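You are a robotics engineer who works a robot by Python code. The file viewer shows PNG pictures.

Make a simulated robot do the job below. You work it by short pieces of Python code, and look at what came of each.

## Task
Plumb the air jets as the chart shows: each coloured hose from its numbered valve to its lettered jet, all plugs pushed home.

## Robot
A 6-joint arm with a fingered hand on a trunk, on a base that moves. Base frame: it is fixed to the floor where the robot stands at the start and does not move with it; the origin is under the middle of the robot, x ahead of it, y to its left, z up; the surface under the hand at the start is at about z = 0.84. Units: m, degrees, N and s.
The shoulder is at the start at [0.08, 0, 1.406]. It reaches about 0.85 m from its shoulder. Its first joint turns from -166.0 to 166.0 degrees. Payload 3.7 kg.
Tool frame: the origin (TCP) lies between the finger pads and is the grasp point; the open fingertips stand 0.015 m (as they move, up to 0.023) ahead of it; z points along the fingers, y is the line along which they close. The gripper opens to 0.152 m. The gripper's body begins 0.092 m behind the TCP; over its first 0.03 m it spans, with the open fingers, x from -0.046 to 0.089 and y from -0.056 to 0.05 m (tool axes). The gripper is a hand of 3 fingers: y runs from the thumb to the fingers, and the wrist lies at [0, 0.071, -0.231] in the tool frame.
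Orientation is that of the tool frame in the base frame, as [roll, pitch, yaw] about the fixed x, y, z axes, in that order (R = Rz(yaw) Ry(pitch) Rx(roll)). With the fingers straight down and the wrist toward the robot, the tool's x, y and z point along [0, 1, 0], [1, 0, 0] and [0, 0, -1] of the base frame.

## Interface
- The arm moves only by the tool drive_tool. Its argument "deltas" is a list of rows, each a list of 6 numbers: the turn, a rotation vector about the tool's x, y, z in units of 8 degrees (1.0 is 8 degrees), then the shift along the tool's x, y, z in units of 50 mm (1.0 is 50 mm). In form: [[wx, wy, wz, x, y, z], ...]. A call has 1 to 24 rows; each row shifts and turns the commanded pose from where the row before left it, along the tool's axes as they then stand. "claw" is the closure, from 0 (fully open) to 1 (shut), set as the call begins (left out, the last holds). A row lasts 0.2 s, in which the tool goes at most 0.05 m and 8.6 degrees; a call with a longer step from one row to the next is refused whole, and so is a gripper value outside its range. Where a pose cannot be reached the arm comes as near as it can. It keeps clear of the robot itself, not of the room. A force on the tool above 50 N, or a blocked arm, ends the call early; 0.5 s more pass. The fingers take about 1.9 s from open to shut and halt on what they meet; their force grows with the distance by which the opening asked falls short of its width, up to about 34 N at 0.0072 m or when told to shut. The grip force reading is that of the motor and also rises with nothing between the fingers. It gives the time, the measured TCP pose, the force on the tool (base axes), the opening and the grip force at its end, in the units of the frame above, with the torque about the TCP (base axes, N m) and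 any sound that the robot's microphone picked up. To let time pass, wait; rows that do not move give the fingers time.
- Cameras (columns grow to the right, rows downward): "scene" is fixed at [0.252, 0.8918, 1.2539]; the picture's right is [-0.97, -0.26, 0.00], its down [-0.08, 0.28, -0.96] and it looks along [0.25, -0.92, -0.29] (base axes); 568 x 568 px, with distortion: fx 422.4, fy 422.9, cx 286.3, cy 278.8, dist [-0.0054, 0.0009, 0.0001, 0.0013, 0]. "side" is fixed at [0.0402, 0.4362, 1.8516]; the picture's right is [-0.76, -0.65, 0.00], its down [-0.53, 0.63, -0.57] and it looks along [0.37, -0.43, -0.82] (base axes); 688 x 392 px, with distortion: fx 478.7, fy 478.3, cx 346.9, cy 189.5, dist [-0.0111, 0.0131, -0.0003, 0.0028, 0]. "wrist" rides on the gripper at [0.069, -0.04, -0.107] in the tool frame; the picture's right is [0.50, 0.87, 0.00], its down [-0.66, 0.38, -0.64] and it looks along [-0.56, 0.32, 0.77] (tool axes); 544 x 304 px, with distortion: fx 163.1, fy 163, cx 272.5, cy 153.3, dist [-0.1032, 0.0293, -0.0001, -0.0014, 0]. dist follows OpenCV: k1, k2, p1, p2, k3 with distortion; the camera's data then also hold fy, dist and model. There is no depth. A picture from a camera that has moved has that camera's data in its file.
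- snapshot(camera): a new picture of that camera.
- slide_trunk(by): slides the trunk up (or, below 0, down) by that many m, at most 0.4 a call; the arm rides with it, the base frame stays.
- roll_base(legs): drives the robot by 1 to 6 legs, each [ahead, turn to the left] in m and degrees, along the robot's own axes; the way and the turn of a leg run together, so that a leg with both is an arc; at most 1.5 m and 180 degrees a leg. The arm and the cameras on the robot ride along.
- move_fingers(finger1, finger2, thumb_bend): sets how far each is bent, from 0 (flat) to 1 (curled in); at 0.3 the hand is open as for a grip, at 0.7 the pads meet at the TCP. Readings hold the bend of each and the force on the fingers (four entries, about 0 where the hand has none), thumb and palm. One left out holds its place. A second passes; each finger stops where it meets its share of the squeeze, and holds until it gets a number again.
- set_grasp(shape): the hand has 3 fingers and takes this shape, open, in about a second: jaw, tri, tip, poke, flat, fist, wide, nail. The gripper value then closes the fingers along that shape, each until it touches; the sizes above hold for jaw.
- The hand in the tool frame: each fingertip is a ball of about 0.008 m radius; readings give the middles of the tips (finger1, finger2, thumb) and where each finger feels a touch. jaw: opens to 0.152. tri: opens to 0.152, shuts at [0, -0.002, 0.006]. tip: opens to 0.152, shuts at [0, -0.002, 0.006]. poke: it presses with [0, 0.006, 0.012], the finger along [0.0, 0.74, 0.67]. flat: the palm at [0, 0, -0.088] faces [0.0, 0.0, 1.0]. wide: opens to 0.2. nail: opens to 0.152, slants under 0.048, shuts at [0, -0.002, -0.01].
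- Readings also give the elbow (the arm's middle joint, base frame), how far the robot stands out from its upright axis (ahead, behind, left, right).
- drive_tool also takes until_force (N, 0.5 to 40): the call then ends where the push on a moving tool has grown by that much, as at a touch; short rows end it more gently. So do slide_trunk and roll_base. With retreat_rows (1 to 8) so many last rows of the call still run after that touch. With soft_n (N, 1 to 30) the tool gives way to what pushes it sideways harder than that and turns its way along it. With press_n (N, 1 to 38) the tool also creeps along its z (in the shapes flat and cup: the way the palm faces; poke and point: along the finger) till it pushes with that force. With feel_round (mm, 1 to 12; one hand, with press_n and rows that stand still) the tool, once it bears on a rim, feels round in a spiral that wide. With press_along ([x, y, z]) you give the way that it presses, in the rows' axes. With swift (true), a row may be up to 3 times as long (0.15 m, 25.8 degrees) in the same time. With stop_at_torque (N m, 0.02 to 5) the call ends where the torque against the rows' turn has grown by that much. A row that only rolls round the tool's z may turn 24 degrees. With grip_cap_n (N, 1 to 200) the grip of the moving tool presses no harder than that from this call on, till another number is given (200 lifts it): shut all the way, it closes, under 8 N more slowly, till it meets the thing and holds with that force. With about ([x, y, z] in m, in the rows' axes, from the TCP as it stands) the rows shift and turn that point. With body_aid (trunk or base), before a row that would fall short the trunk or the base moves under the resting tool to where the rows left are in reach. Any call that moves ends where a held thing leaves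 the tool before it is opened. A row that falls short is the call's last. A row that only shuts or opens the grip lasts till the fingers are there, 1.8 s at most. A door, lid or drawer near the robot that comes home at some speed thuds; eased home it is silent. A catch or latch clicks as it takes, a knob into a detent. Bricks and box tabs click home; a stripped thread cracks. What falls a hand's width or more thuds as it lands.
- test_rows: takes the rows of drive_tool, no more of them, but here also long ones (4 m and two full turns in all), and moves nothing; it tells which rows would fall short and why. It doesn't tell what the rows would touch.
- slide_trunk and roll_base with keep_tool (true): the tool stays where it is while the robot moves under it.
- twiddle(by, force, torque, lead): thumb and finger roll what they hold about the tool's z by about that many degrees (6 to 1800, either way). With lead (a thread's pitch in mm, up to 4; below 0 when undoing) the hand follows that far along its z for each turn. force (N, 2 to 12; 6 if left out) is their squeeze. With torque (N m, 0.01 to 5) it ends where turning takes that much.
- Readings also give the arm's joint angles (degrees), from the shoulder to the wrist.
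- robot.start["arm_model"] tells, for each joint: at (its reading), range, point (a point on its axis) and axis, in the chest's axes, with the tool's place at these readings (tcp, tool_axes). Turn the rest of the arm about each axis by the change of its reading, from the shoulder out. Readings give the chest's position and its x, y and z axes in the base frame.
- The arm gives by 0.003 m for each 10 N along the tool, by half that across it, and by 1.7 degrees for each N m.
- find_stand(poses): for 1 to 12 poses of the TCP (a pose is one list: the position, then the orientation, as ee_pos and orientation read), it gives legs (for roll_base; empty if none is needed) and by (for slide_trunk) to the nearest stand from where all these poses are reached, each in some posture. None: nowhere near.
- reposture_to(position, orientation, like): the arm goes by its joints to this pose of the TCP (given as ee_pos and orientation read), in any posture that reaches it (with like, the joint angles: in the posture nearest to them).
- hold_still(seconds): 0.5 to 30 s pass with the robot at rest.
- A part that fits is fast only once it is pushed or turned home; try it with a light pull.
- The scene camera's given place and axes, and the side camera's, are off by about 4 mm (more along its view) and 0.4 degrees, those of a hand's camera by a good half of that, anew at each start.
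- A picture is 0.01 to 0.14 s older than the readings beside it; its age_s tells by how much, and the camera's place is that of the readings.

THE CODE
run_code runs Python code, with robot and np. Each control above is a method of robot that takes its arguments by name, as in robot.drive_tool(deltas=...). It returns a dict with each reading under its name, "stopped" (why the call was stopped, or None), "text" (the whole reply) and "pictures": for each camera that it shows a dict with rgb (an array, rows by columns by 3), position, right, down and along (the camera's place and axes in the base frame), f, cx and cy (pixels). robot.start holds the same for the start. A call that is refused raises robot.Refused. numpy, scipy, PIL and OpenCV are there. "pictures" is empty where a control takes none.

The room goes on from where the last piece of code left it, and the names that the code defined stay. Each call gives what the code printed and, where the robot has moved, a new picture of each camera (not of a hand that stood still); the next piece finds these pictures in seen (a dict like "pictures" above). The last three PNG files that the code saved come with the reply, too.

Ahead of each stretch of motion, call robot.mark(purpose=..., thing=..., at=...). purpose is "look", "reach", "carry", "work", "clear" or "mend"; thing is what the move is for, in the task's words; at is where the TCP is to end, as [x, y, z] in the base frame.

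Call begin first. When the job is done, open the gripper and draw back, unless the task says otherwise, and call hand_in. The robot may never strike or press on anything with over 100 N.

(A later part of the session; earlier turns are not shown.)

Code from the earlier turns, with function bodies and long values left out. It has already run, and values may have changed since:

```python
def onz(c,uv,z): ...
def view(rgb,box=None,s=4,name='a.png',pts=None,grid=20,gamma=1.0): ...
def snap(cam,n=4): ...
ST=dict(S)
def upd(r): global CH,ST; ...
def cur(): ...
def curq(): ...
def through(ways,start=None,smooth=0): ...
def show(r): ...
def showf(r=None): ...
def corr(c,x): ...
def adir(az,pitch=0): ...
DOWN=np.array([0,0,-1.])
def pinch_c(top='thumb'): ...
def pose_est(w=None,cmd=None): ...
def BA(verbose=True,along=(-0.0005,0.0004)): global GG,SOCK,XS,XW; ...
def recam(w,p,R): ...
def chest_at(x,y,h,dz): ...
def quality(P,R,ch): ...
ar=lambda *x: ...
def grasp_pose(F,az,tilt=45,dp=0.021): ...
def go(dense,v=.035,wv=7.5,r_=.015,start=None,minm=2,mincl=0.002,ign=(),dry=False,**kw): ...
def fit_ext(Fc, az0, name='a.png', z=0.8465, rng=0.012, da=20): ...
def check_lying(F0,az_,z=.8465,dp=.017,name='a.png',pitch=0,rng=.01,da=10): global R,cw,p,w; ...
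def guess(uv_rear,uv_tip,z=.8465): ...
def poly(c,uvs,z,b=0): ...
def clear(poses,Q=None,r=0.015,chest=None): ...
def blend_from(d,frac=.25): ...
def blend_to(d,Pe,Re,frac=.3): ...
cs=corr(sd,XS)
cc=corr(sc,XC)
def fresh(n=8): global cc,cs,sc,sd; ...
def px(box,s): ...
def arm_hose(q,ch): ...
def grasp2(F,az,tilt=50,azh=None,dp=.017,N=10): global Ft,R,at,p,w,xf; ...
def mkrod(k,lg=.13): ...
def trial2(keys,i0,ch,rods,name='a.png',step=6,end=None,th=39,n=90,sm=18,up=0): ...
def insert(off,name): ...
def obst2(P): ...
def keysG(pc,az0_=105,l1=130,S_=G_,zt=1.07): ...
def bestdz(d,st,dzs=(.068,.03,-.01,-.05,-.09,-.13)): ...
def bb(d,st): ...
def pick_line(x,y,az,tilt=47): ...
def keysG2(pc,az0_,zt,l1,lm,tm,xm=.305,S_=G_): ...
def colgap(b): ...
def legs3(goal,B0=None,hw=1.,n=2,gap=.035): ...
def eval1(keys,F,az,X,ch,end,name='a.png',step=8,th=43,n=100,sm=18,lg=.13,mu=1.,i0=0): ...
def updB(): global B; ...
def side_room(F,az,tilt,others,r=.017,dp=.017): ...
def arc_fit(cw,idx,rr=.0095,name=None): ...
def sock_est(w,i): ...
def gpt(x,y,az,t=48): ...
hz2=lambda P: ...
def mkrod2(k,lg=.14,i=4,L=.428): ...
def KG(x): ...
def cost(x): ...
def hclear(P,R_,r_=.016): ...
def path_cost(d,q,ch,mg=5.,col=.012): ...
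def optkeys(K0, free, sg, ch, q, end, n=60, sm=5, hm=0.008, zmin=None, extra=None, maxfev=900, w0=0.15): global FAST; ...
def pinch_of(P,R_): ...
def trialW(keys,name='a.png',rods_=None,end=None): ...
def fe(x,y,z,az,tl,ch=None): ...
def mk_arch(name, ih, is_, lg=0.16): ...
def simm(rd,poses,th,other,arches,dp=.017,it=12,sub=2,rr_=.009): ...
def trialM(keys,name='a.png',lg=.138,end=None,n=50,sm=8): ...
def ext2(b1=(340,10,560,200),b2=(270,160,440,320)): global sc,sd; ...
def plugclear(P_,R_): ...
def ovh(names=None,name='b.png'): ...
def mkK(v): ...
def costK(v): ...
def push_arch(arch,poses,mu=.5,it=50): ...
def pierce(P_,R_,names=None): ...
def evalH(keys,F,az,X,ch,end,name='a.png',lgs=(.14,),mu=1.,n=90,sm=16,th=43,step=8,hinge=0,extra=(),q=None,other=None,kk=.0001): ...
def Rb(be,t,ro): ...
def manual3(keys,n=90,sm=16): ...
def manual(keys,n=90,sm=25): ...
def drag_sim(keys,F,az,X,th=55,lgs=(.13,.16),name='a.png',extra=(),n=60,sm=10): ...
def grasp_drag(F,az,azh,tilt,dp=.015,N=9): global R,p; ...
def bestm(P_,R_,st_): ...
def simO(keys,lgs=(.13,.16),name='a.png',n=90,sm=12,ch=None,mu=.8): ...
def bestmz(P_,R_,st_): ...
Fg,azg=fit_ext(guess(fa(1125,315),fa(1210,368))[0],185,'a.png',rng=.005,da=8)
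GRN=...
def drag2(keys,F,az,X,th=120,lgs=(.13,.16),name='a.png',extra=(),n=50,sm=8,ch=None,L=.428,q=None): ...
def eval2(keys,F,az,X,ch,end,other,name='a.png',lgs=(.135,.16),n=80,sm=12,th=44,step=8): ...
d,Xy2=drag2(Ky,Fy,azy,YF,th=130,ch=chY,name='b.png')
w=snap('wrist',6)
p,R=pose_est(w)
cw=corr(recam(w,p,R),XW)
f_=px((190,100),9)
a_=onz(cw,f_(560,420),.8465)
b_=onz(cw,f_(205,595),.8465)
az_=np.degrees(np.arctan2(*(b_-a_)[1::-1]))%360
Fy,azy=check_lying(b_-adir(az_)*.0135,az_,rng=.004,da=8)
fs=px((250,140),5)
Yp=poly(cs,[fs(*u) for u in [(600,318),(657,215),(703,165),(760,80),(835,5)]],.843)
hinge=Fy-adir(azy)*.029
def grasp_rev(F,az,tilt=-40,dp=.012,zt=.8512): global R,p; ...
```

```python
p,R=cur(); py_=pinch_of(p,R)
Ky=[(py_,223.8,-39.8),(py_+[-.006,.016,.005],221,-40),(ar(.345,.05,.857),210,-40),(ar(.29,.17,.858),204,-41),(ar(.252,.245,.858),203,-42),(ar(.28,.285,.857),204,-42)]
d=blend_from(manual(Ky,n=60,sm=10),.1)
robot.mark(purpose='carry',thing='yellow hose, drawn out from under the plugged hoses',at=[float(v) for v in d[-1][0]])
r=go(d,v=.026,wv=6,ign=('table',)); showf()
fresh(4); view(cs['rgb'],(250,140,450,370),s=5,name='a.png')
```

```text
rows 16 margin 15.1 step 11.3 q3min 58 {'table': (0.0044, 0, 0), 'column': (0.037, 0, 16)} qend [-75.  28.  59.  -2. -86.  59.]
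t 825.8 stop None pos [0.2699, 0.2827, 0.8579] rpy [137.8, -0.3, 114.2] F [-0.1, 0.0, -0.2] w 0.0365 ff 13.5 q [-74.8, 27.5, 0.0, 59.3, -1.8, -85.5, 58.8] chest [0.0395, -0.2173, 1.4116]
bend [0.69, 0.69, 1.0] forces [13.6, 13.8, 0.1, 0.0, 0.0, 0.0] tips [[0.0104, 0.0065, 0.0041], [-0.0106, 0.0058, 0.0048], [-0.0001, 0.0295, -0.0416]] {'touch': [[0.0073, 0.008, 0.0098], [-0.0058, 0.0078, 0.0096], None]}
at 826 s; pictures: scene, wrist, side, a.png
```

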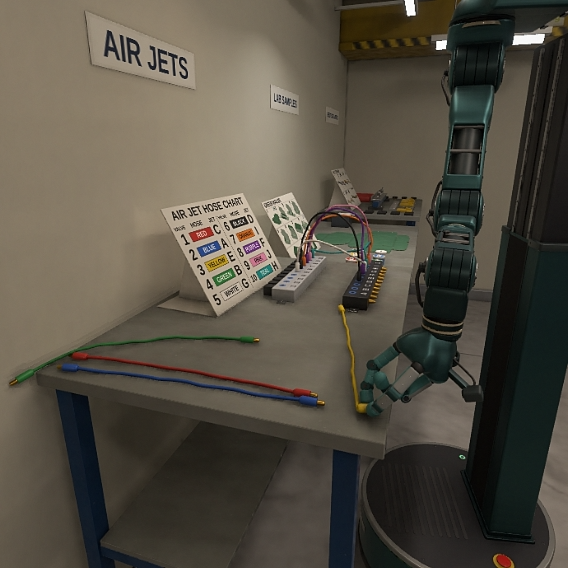

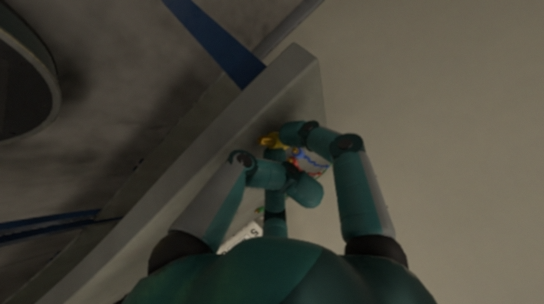

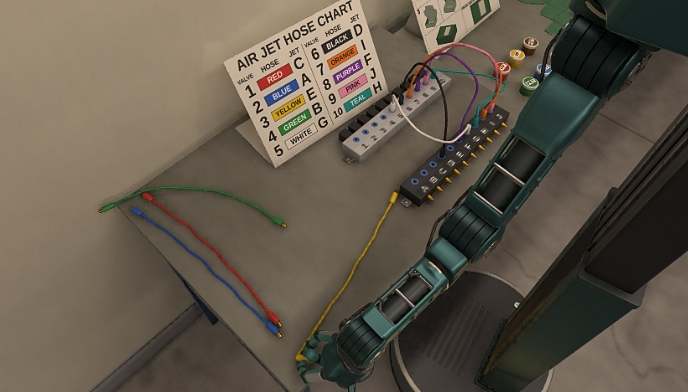

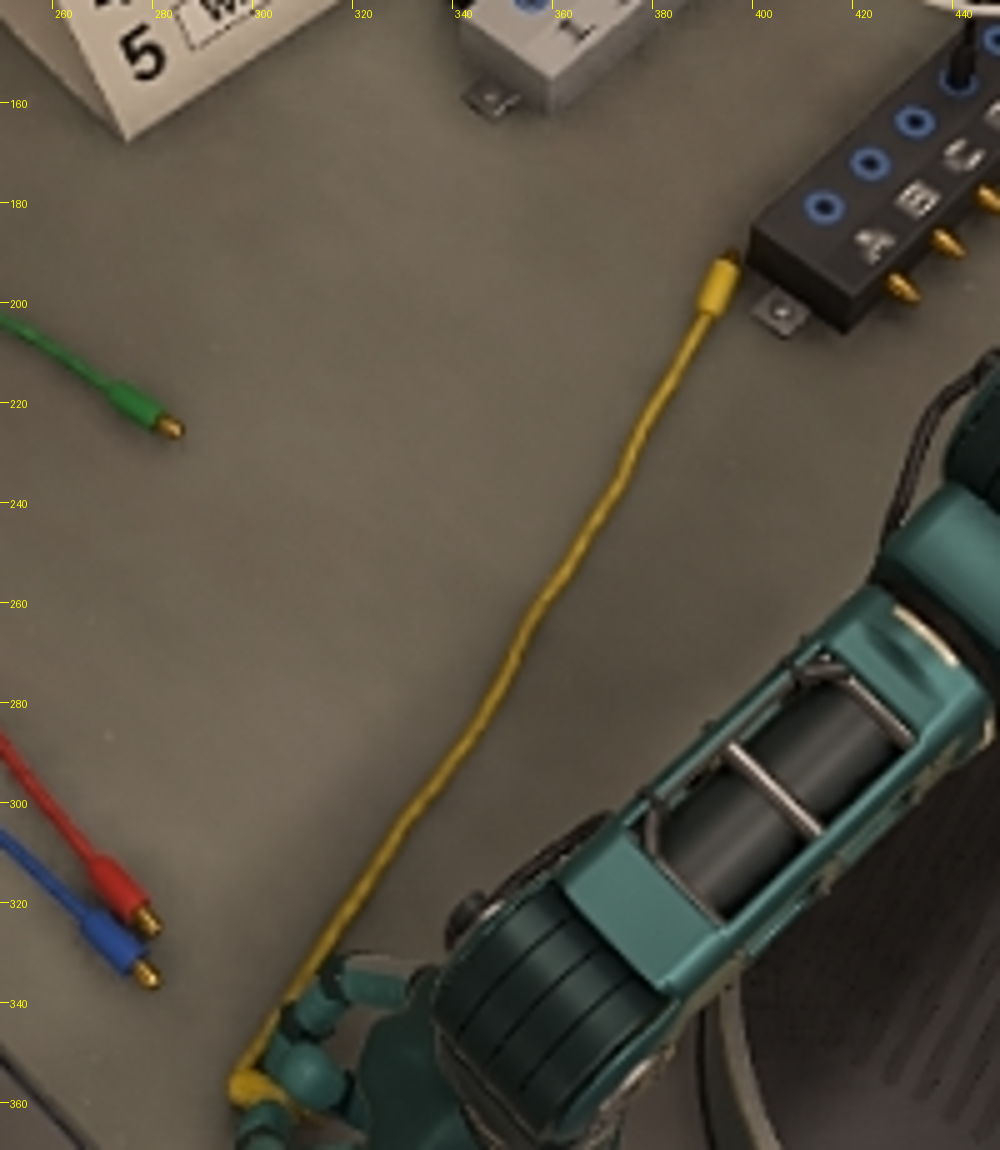

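```python
fresh(8); fs=px((250,140),5)
Fy,azy=fit_ext(*guess(fs(708,315),fs(733,250)),'a.png',rng=.005,da=8)
S1=(.11,-.04,20)
for sh in (0,.012,.024):
    F_=Fy-adir(azy)*sh; P_,R_=grasp_pose(F_,azy,48,.016); ch=chest_at(*S1,.066); m,q,_=quality(P_,R_,ch); print(sh,round(m),clear([(P_,R_)],[q],.017,ch),bestmz(P_,R_,S1))
```

```text
[ 0.3879 -0.1649  0.8465] -71.5 0.87
0 18 {'table': (-0.0028, 0, 0), 'jet': (0.0181, 0, 0), 'column': (0.0359, 0, 16)}  17[+0.07,+0.07]
0.012 14 {'table': (-0.0028, 0, 0), 'jet': (0.0293, 0, 0), 'column': (0.0389, 0, 16)}  13[+0.02,+0.07]
0.024 10 {'table': (-0.0028, 0, 0), 'jet': (0.0404, 0, 0), 'column': (0.0429, 0, 16)}  10[+0.02,+0.07]
at 826 s; pictures: a.png
```

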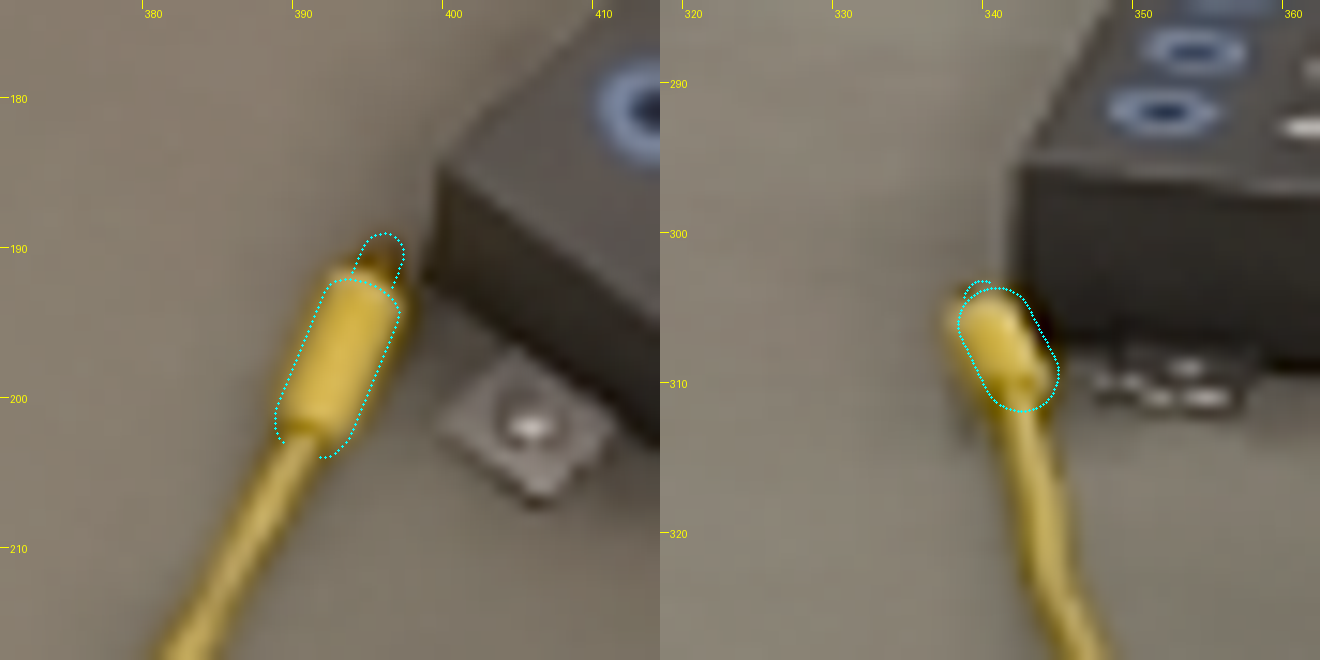

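```python
print('tab corner',onz(cs,(399.5,201.5),.843))
p,R=cur(); P1=p+[.002,.015,0]; P1[2]=.8525
r=go(through([(P1,R)]),v=.01,ign=('table',),until_force=4)
robot.mark(purpose='clear',thing='let go of the yellow hose',at=[float(v) for v in P1+[0,0,.04]])
r=upd(robot.move_fingers(finger1=.645,finger2=.645)); showf()
p,R=cur(); pc=pinch_of(p,R); Ph,Rh=grasp_pose(Fg,185,-40,.013); Ph=Ph+[0,0,.022]
d=blend_to(blend_from(manual([(pc,204,-42),(pc+[0,0,.035],204,-42),(ar(.36,.235,.91),200,-42),(ar(.51,.11,.895),188,-40),(pinch_of(Ph,Rh),185,-40)],n=60,sm=8),.08),Ph,Rh,.1)
robot.mark(purpose='mend',thing='near plug of the fallen green hose',at=[float(v) for v in Ph])
r=go(d,v=.04,wv=7,ign=('table',))
if r is not None: Fg,azg=check_lying(Fg,azg,rng=.006,da=5)
```

```text
tab corner [ 0.366  -0.1563  0.843 ]
rows 2 margin 31.8 step 4.4 q3min 50 {'table': (0.0033, 1, 4)} qend [-75.  32.  50.  -2. -81.  59.]
t 827.1 stop None pos [0.2722, 0.2961, 0.8526] rpy [137.7, -0.2, 114.1] F [0.3, -1.2, 2.2] w 0.0369 ff 15.3 q [-74.7, 31.3, 0.0, 51.4, -1.8, -81.4, 58.8] chest [0.0392, -0.2177, 1.4116]
bend [0.64, 0.64, 1.0] forces [0.0, 0.1, 0.0, 0.0, 0.0, 0.0] tips [[0.0177, 0.0098, 0.007], [-0.0185, 0.0094, 0.0054], [-0.0001, 0.0295, -0.0416]] {}
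rows 11 margin 13.4 step 10.4 q3min 57 {'table': (0.0198, 10, 0)} qend [-32.  24.  68.   0. -93.  35.]
t 831.1 stop None pos [0.5431, 0.0813, 0.8705] rpy [140.2, 0.1, 94.9] F [0.1, -0.3, 0.8] w 0.0383 ff 0.0 q [-32.3, 23.8, 0.0, 69.4, 0.0, -93.5, 35.4] chest [0.0397, -0.2171, 1.4116]
plug [0.5435 0.0866 0.8465] az 184.6 score 0.58 | hand az -175.0; tips behind front 9.4, side 5.2, above axis 25.7 mm
at 831 s; pictures: scene, wrist, side, a.png
```

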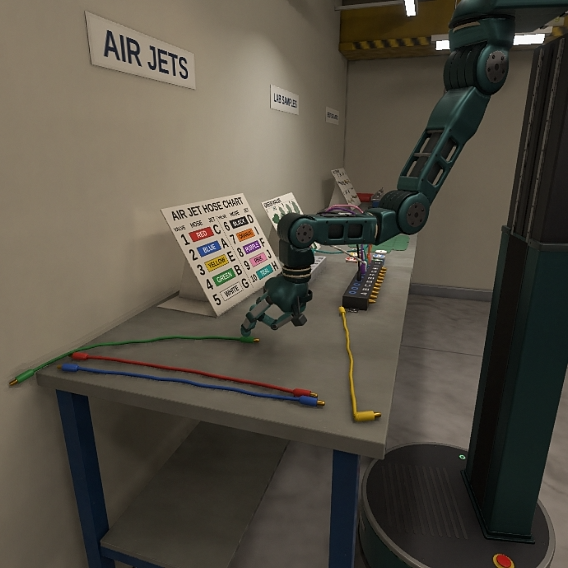

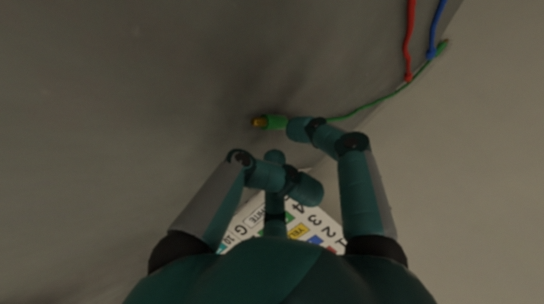

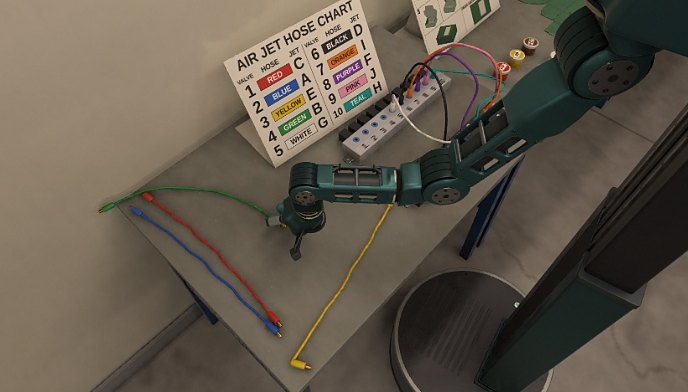

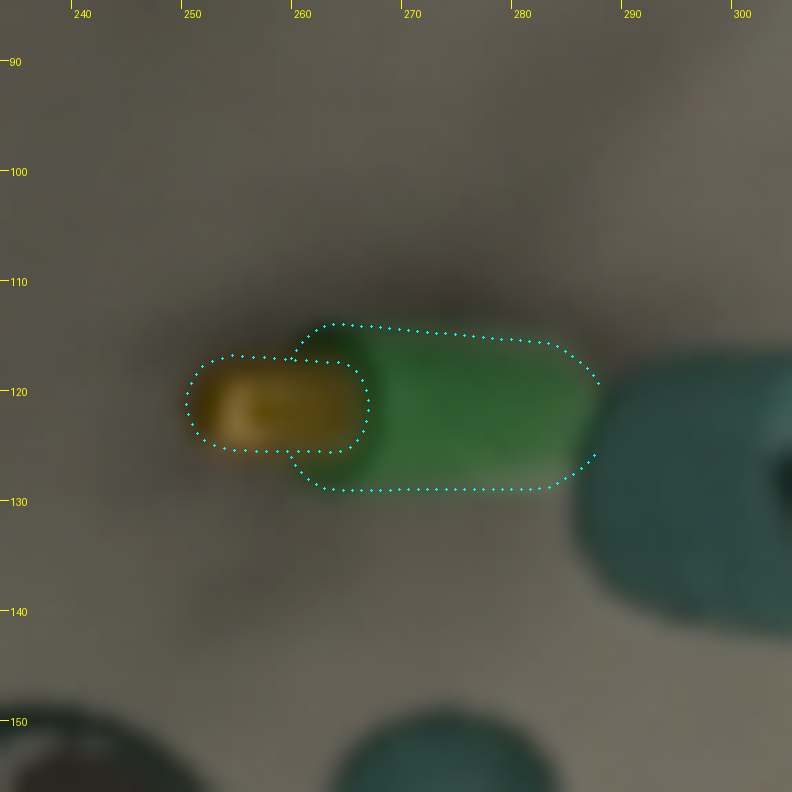

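```python
r=grasp_rev(Fg,azg,dp=.012,zt=.851)
if r is not None:
    p,R=cur(); pg=pinch_of(p,R)
    Kd=[(pg,184.6,-40),(pg+[-.003,-.008,.012],187,-40),(ar(.535,.02,.885),202,-42),(ar(.455,-.06,.90),212,-46),(ar(.36,-.055,.90),204,-46),(ar(.298,.03,.88),190,-43),(ar(.288,.105,.857),178,-41)]
    d,Xg2=drag2(Kd,Fg,azg,GRN[2:],th=130,n=70,extra=[Xy2],name='c.png',q=curq())
```

```text
rows 2 margin 24.6 step 3.8 q3min 62 {'table': (0.0015, 1, 0)} qend [-33.  25.  62.   0. -88.  36.]
t 832.4 stop None pos [0.546, 0.0874, 0.852] rpy [139.7, 0.0, 94.9] F [-0.1, 0.4, 0.4] w 0.0383 ff 0.0 q [-32.7, 25.1, 0.0, 62.9, -0.3, -87.9, 35.8] chest [0.0396, -0.2172, 1.4116]
bend [0.64, 0.64, 1.0] forces [0.0, 0.1, 0.0, 0.0, 0.1, 0.0] tips [[0.0175, 0.0095, 0.0056], [-0.0171, 0.0093, 0.0054], [0.0, 0.0304, -0.0396]] {}
plug [0.5443 0.0878 0.8465] az 187.6 score 0.51 | hand az -175.1; tips behind front 12.3, side 1.6, above axis 7.3 mm
bend [0.69, 0.69, 1.0] forces [13.7, 13.4, 0.0, 0.0, 0.0, 0.0] tips [[0.0101, 0.0072, 0.0037], [-0.0112, 0.0064, 0.0039], [-0.0003, 0.029, -0.0411]] {'touch': [[0.0062, 0.0059, 0.0092], [-0.0061, 0.006, 0.0078], None]}
margin [27. 20. 16. 14. 13. 14. 14. 15. 17. 17. 15. 13. 13. 14. 17.] q3min 62.0 {'table': (0.0033, 0, 0), 'column': (0.0041, 42, 16)} arm 0.163 q0 [-33.  26.  62.   0. -88.  36.] qe [-71.   4.  95.  -1. -98.  81.]
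0.13 far plug front [0.742 0.173 0.847] az 27 hand 0.026
0.16 far plug front [0.744 0.175 0.847] az 25 hand 0.026
at 834 s; pictures: scene, wrist, side, b.png, a.png, c.png
```

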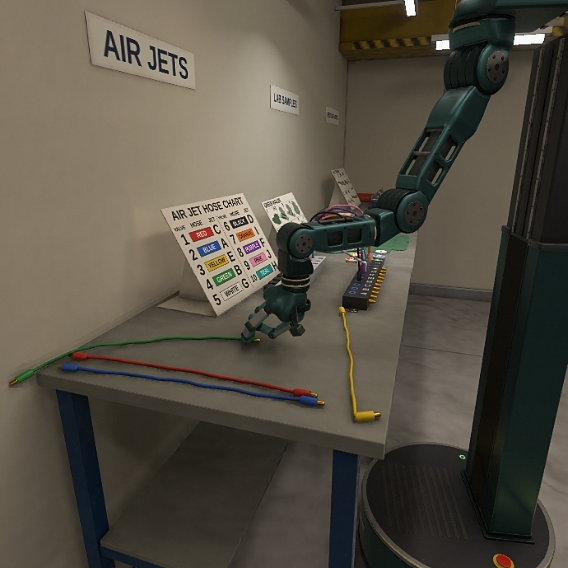

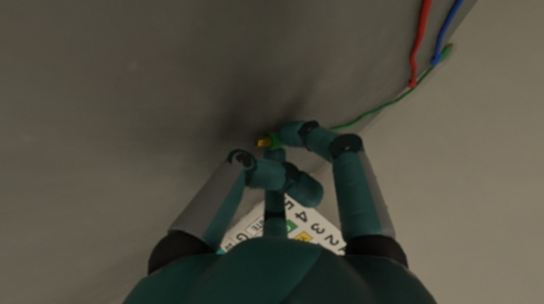

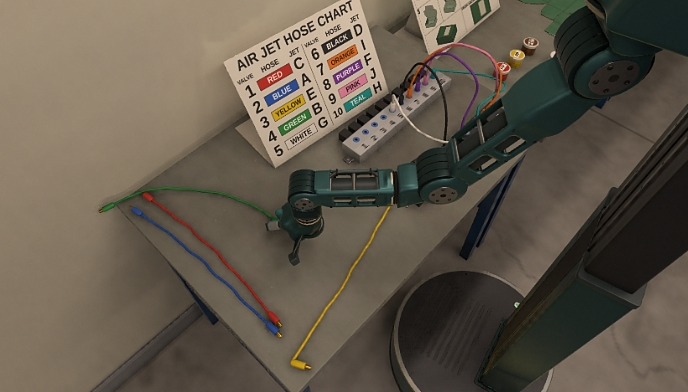

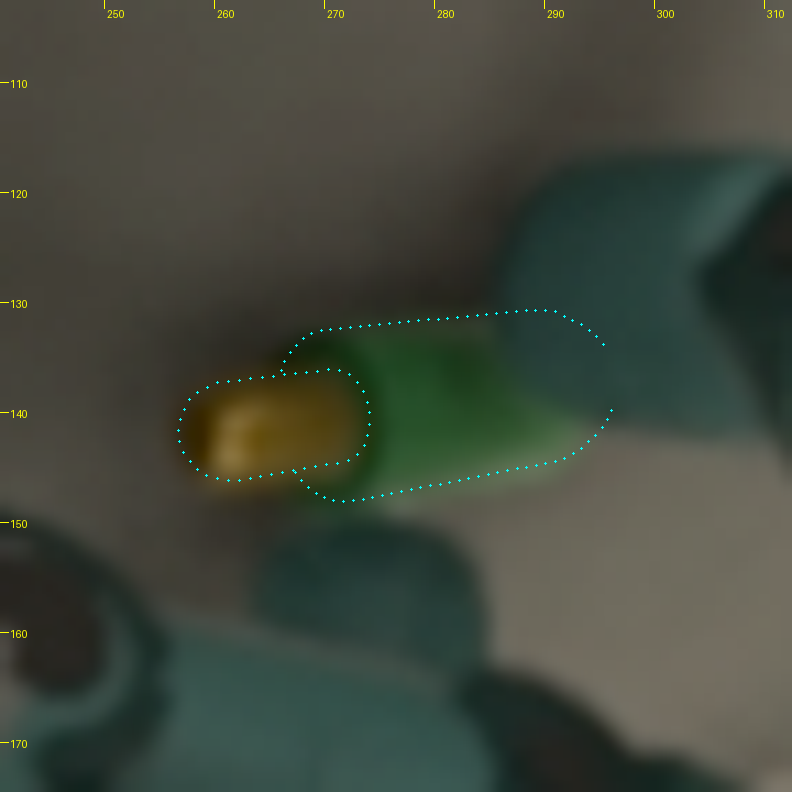

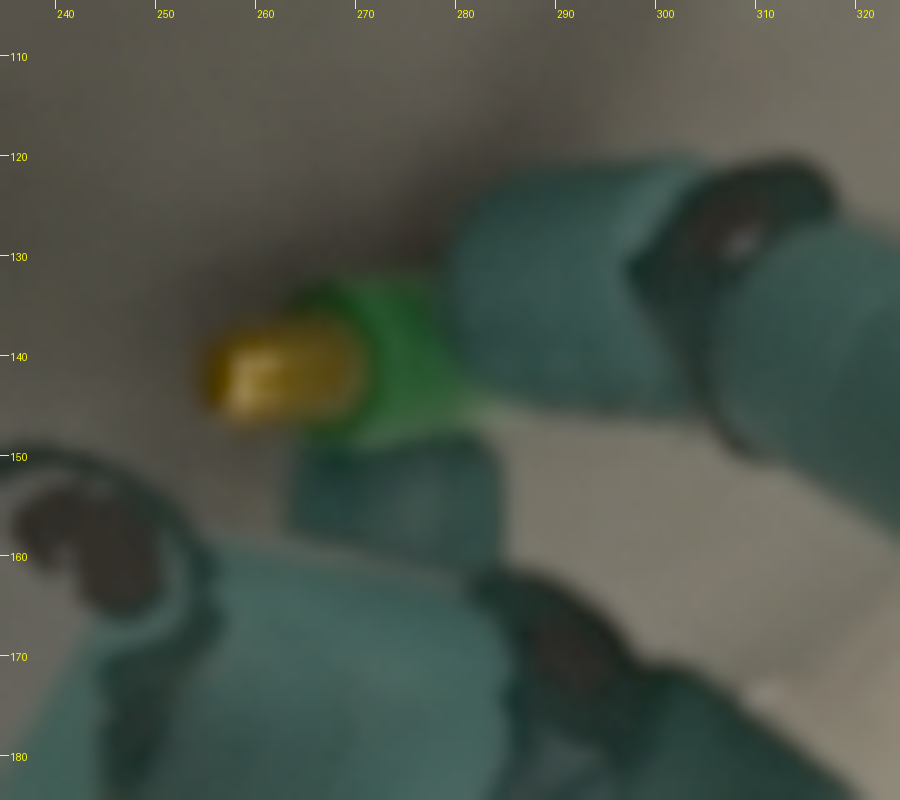

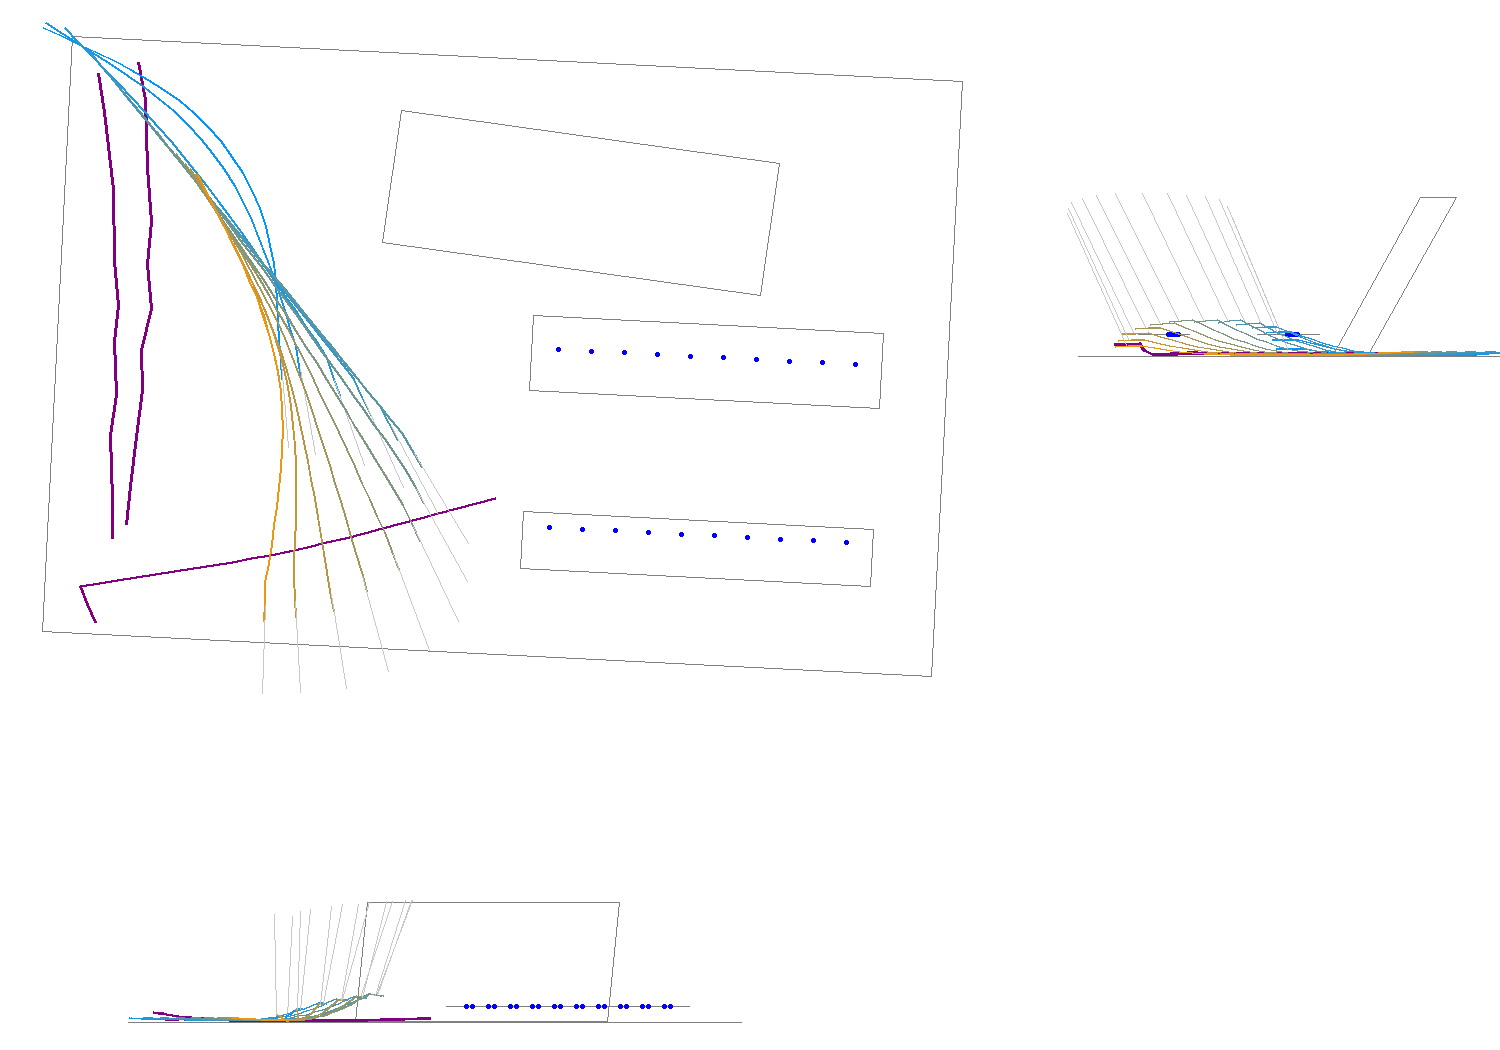

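```python
Kd=[(pg,184.9,-40.3),(pg+[-.003,-.008,.008],187,-40),(ar(.535,.02,.868),200,-40),(ar(.46,-.06,.875),208,-41),(ar(.39,-.065,.878),204,-41)]
d=blend_from(manual(Kd,n=50,sm=8),.1)
robot.mark(purpose='mend',thing='green hose, drawn off the wall into the open',at=[.29,.105,.857])
r=go(d,v=.024,wv=6,ign=('table',)); showf()
fresh(4); view(cs['rgb'],(85,150,405,370),s=4,name='a.png')
```

```text
rows 12 margin 12.3 step 8.1 q3min 67 {'table': (0.0086, 0, 0), 'column': (0.0271, 11, 16)} qend [ -21.  -17.  120.   -0. -102.    5.]
t 834.6 stop stopped in row 4: the held thing left the tool; the commanded pose is now the measured one pos [0.5399, 0.0647, 0.8605] rpy [140.2, 0.1, 100.5] F [0.1, 0.7, 0.6] w 0.0349 ff 0.1 q [-29.6, 20.0, 0.0, 73.5, 0.0, -93.6, 27.1] chest [0.0412, -0.2138, 1.4112]
bend [0.72, 0.73, 1.0] forces [0.1, 0.0, 0.0, 0.1, 0.0, 0.0] tips [[0.0063, 0.0042, 0.0003], [-0.0056, 0.0027, 0.0003], [0.0005, 0.0289, -0.0417]] {}
at 835 s; pictures: scene, wrist, side, a.png
```

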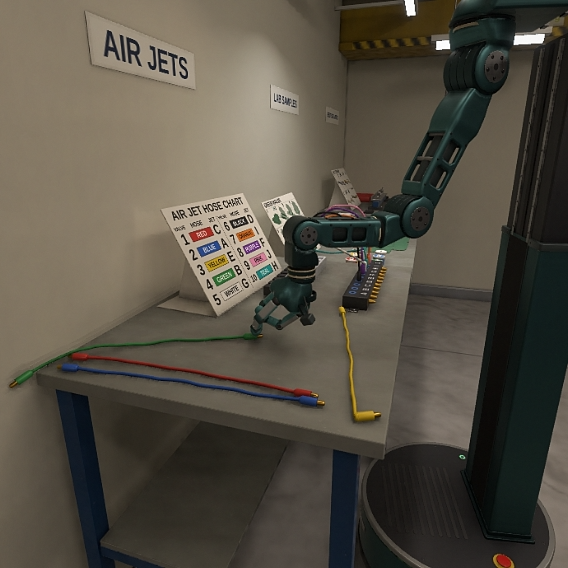

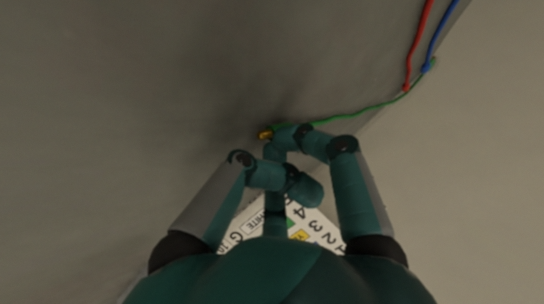

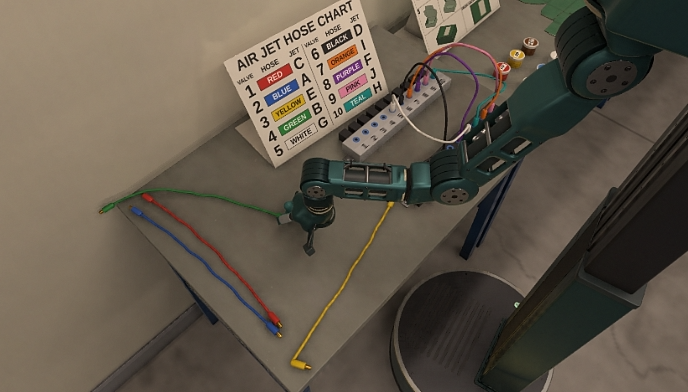

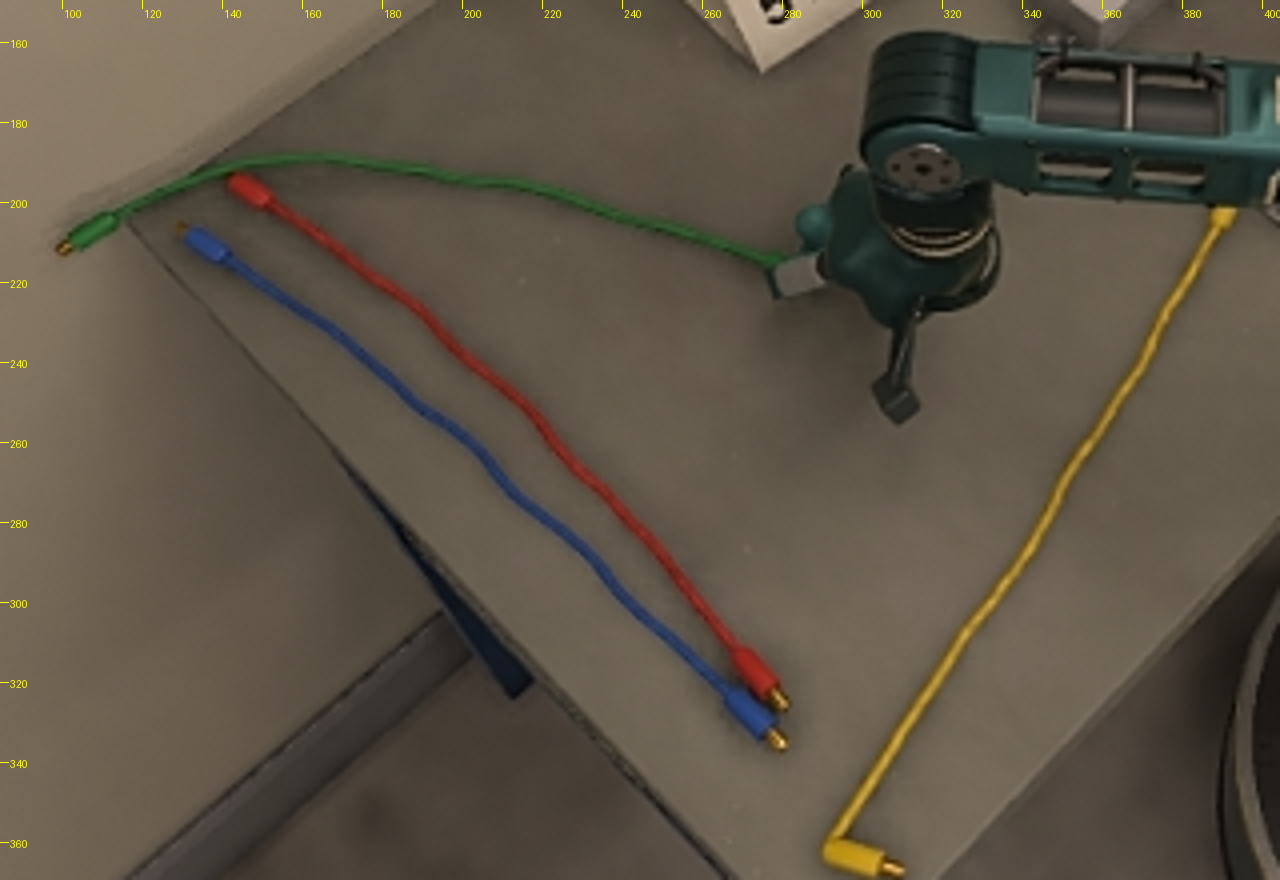

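```python
robot.mark(purpose='mend',thing='near plug of the green hose, gripped anew',at=[.54,.065,.85])
r=upd(robot.move_fingers(finger1=.658,finger2=.658)); showf()
w=snap('wrist',6); p,R=pose_est(w); cw=corr(recam(w,p,R),XW); view(w['rgb'],(235,95,345,185),s=10,name='b.png',grid=10,gamma=.6)
Fg,azg=check_lying(ar(.54,.066,.8465),192,rng=.008,da=10)
```

```text
bend [0.65, 0.65, 1.0] forces [0.0, 0.1, 0.0, 0.0, 0.1, 0.1] tips [[0.0148, 0.0092, 0.006], [-0.0145, 0.0092, 0.006], [0.0007, 0.0287, -0.0404]] {}
plug [0.5433 0.0658 0.8465] az 200.6 score 0.56 | hand az -169.5; tips behind front 5.7, side 3.0, above axis 15.6 mm
at 836 s; pictures: scene, wrist, side, b.png, a.png
```

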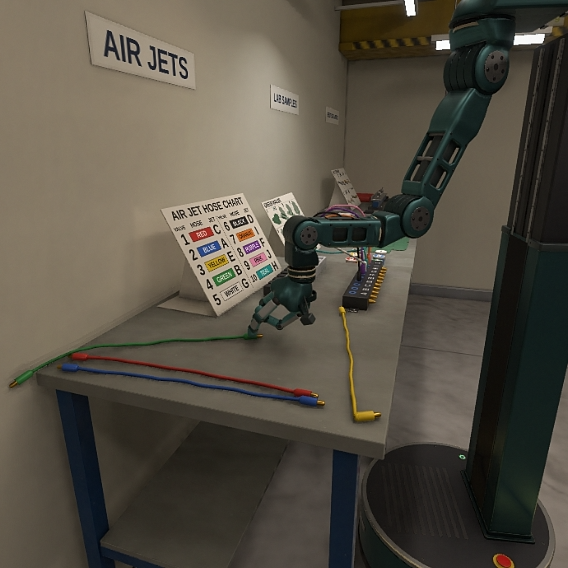

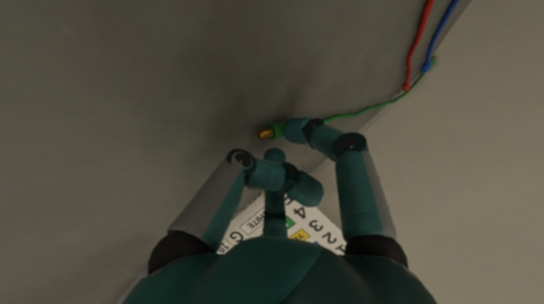

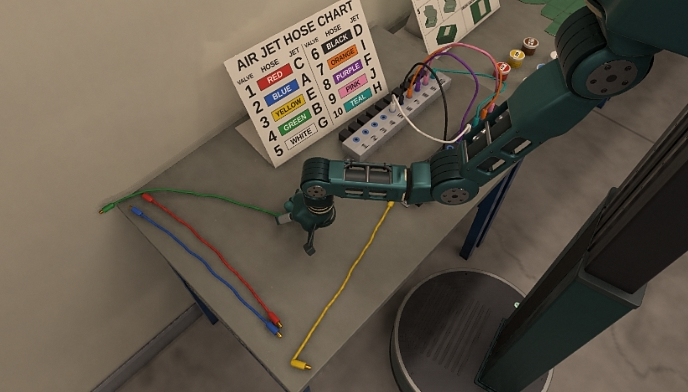

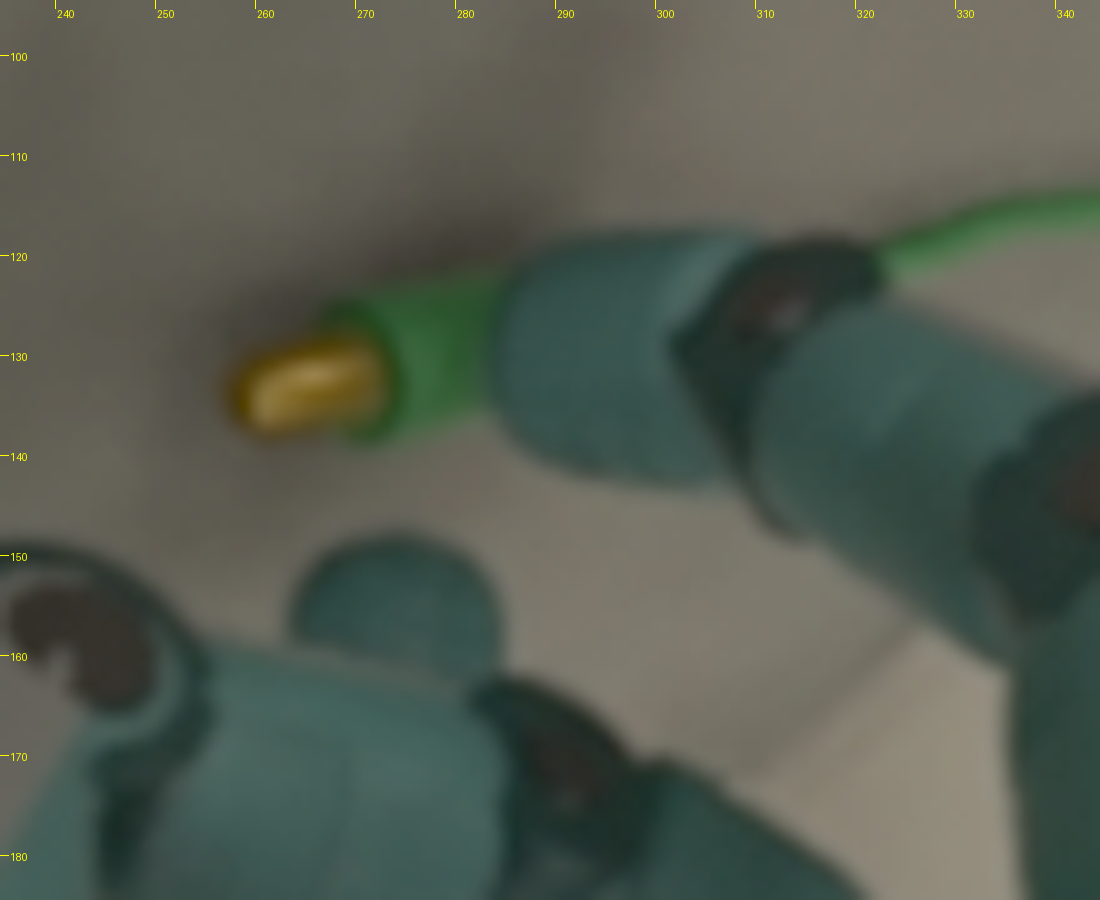

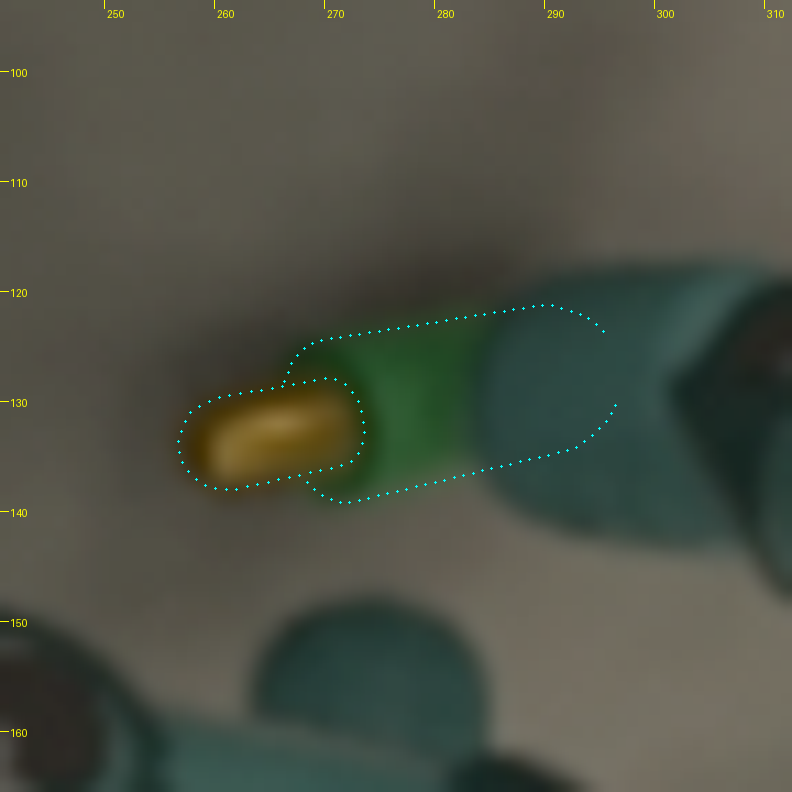

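```python
Pg,Rg=grasp_pose(Fg,azg,-36,.013)
d=through([(Pg+[0,0,.0125],Rg),(Pg+[0,0,.003],Rg)],start=(p,R),smooth=2)
r=go(d,.008,5,start=(p,R),ign=('table',),until_force=3)
r=upd(robot.drive_tool(deltas=[[0]*6]*4,press_n=6,press_along=[float(v) for v in cur()[1].T@DOWN])); show(r); showf()
F2,az2=check_lying(Fg,azg,name='b.png',rng=.002,da=3); pc_=p+R@pinch_c(); dp_=(F2-pc_)@adir(az2); side=(pc_-F2)@np.cross([0,0,1],adir(az2))
if .009<dp_<.0205 and abs(side)<.0025:
    r=upd(robot.move_fingers(finger1=1,finger2=1)); showf(); w_=snap('wrist',4); view(w_['rgb'],(235,105,325,185),s=10,name='a.png',grid=10,gamma=.6)
```

```text
rows 5 margin 18.9 step 4.6 q3min 67 {'table': (0.0008, 4, 0)} qend [-27.  23.  67.   1. -94.  14.]
t 837.3 stop None pos [0.5463, 0.0659, 0.8511] rpy [143.6, 0.0, 110.1] F [0.8, -0.5, -0.6] w 0.0373 ff 0.1 q [-26.8, 23.0, 0.0, 67.8, 1.0, -94.3, 14.6] chest [0.0399, -0.2175, 1.4109]
t 838.6 stop None pos [0.5451, 0.0668, 0.8496] rpy [143.2, -0.1, 110.2] F [-1.5, -1.6, 7.9] w 0.0378 ff 4.4 q [-26.9, 23.0, 0.0, 67.2, 0.9, -93.4, 14.7] chest [0.0383, -0.218, 1.4104]
bend [0.65, 0.65, 1.0] forces [5.2, 2.8, 0.0, 0.0, 0.0, 0.1] tips [[0.015, 0.0089, 0.0075], [-0.0152, 0.009, 0.0071], [-0.0008, 0.0291, -0.0396]] {'touch': [[0.0156, 0.004, 0.0154], [-0.0169, 0.0038, 0.0159], None]}
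plug [0.5425 0.0665 0.8465] az 201.3 score 0.50 | hand az -159.9; tips behind front 13.9, side 1.4, above axis 3.1 mm
bend [0.68, 0.68, 1.0] forces [13.0, 13.3, 0.0, 0.0, 0.0, 0.0] tips [[0.0114, 0.0074, 0.0047], [-0.0116, 0.0057, 0.0048], [-0.0004, 0.0292, -0.0411]] {'touch': [[0.0072, 0.0048, 0.0073], [-0.0078, 0.0052, 0.0075], None]}
at 840 s; pictures: scene, wrist, side, b.png, a.png
```

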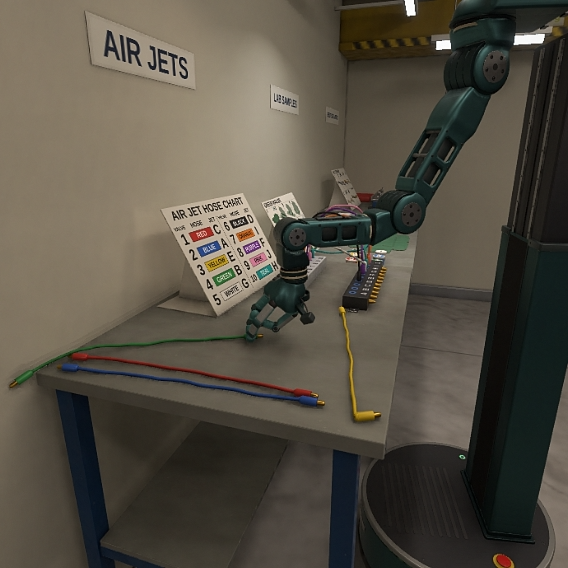

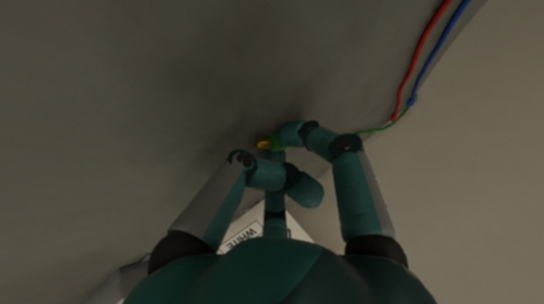

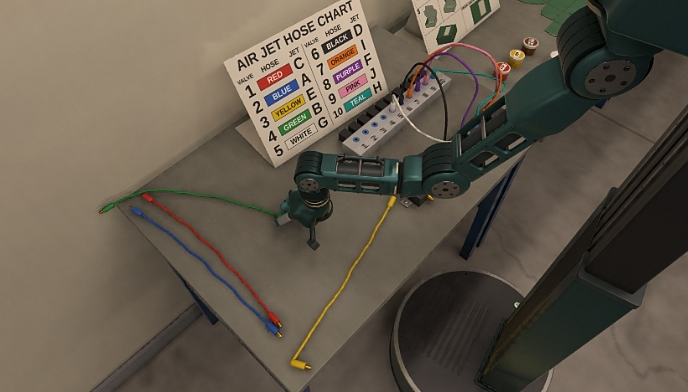

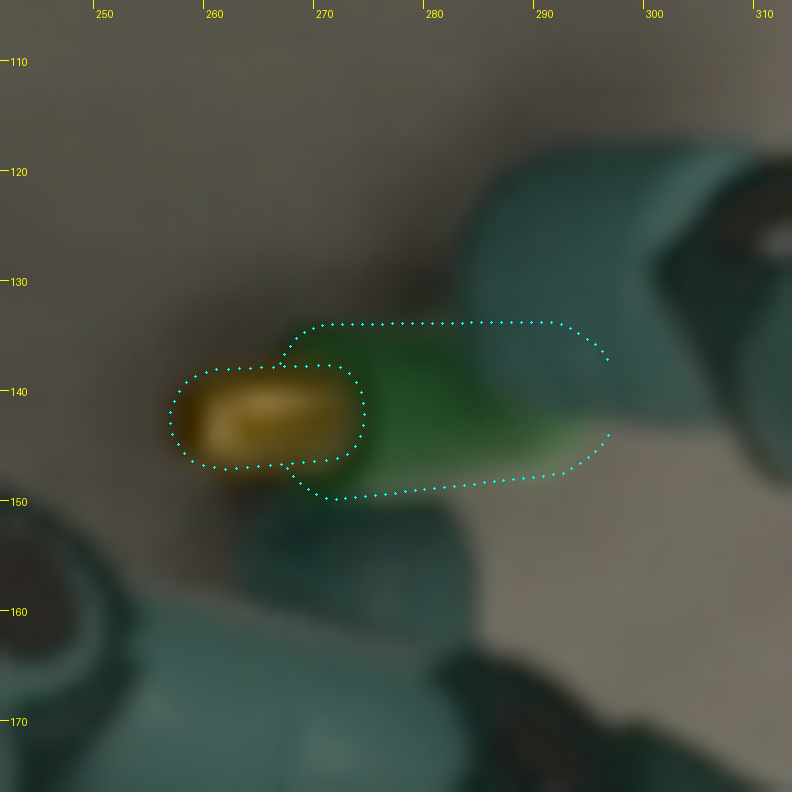

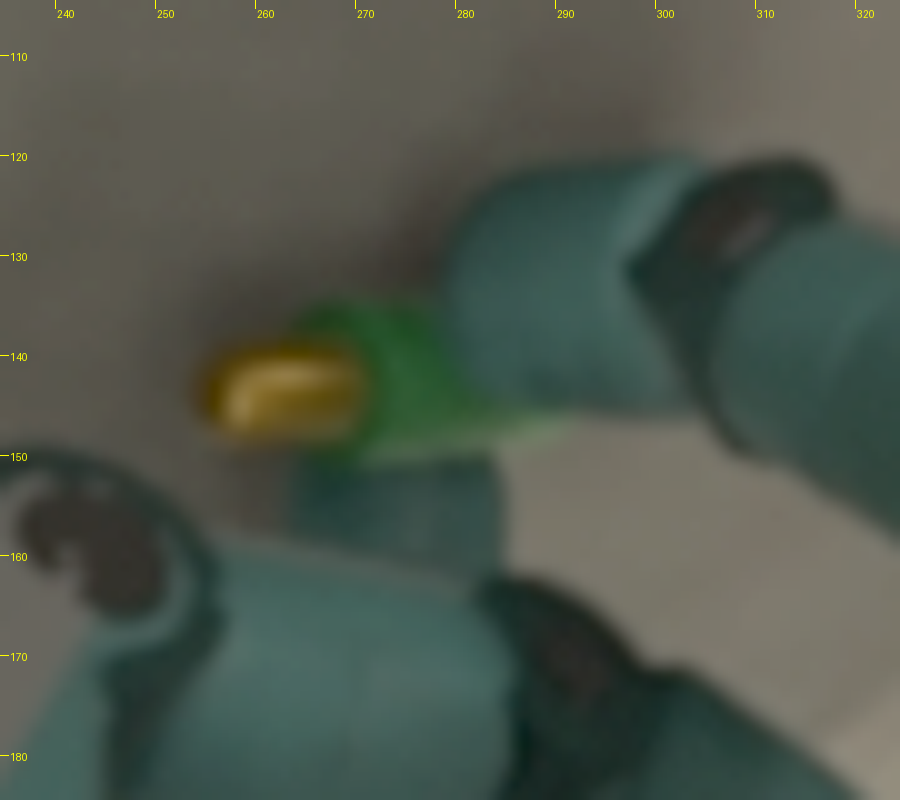

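```python
p,R=cur(); pg=pinch_of(p,R)
Kd=[(pg,200.2,-36.7),(pg+[-.008,-.012,.008],203,-37),(ar(.51,.0,.859),212,-37),(ar(.455,-.055,.862),216,-37),(ar(.405,-.07,.866),213,-37)]
d=blend_from(manual(Kd,n=50,sm=8),.1)
robot.mark(purpose='mend',thing='green hose, drawn off the wall into the open',at=[.29,.105,.857])
r=go(d,v=.022,wv=6,ign=('table',)); showf()
fresh(4); view(cs['rgb'],(85,150,405,370),s=4,name='a.png')
```

```text
rows 11 margin 9.1 step 6.8 q3min 71 {'table': (0.0043, 0, 0), 'jet': (0.0536, 10, 11), 'column': (0.0502, 10, 16)} qend [ -14.  -12.  115.   -1. -106.  -11.]
t 842.5 stop None pos [0.3953, -0.0771, 0.8664] rpy [143.9, -0.2, 123.3] F [0.1, 0.1, -0.9] w 0.0373 ff 10.2 q [-13.9, -12.0, 0.0, 115.1, -0.5, -106.9, -11.7] chest [0.0406, -0.2154, 1.411]
bend [0.68, 0.68, 1.0] forces [10.2, 10.4, 0.1, 0.0, 0.0, 0.1] tips [[0.0114, 0.0074, 0.0047], [-0.0116, 0.0057, 0.0048], [-0.0004, 0.0292, -0.0411]] {'touch': [[0.0061, 0.0059, 0.0058], [-0.0075, 0.0061, 0.0051], None]}
at 842 s; pictures: scene, wrist, side, a.png
```

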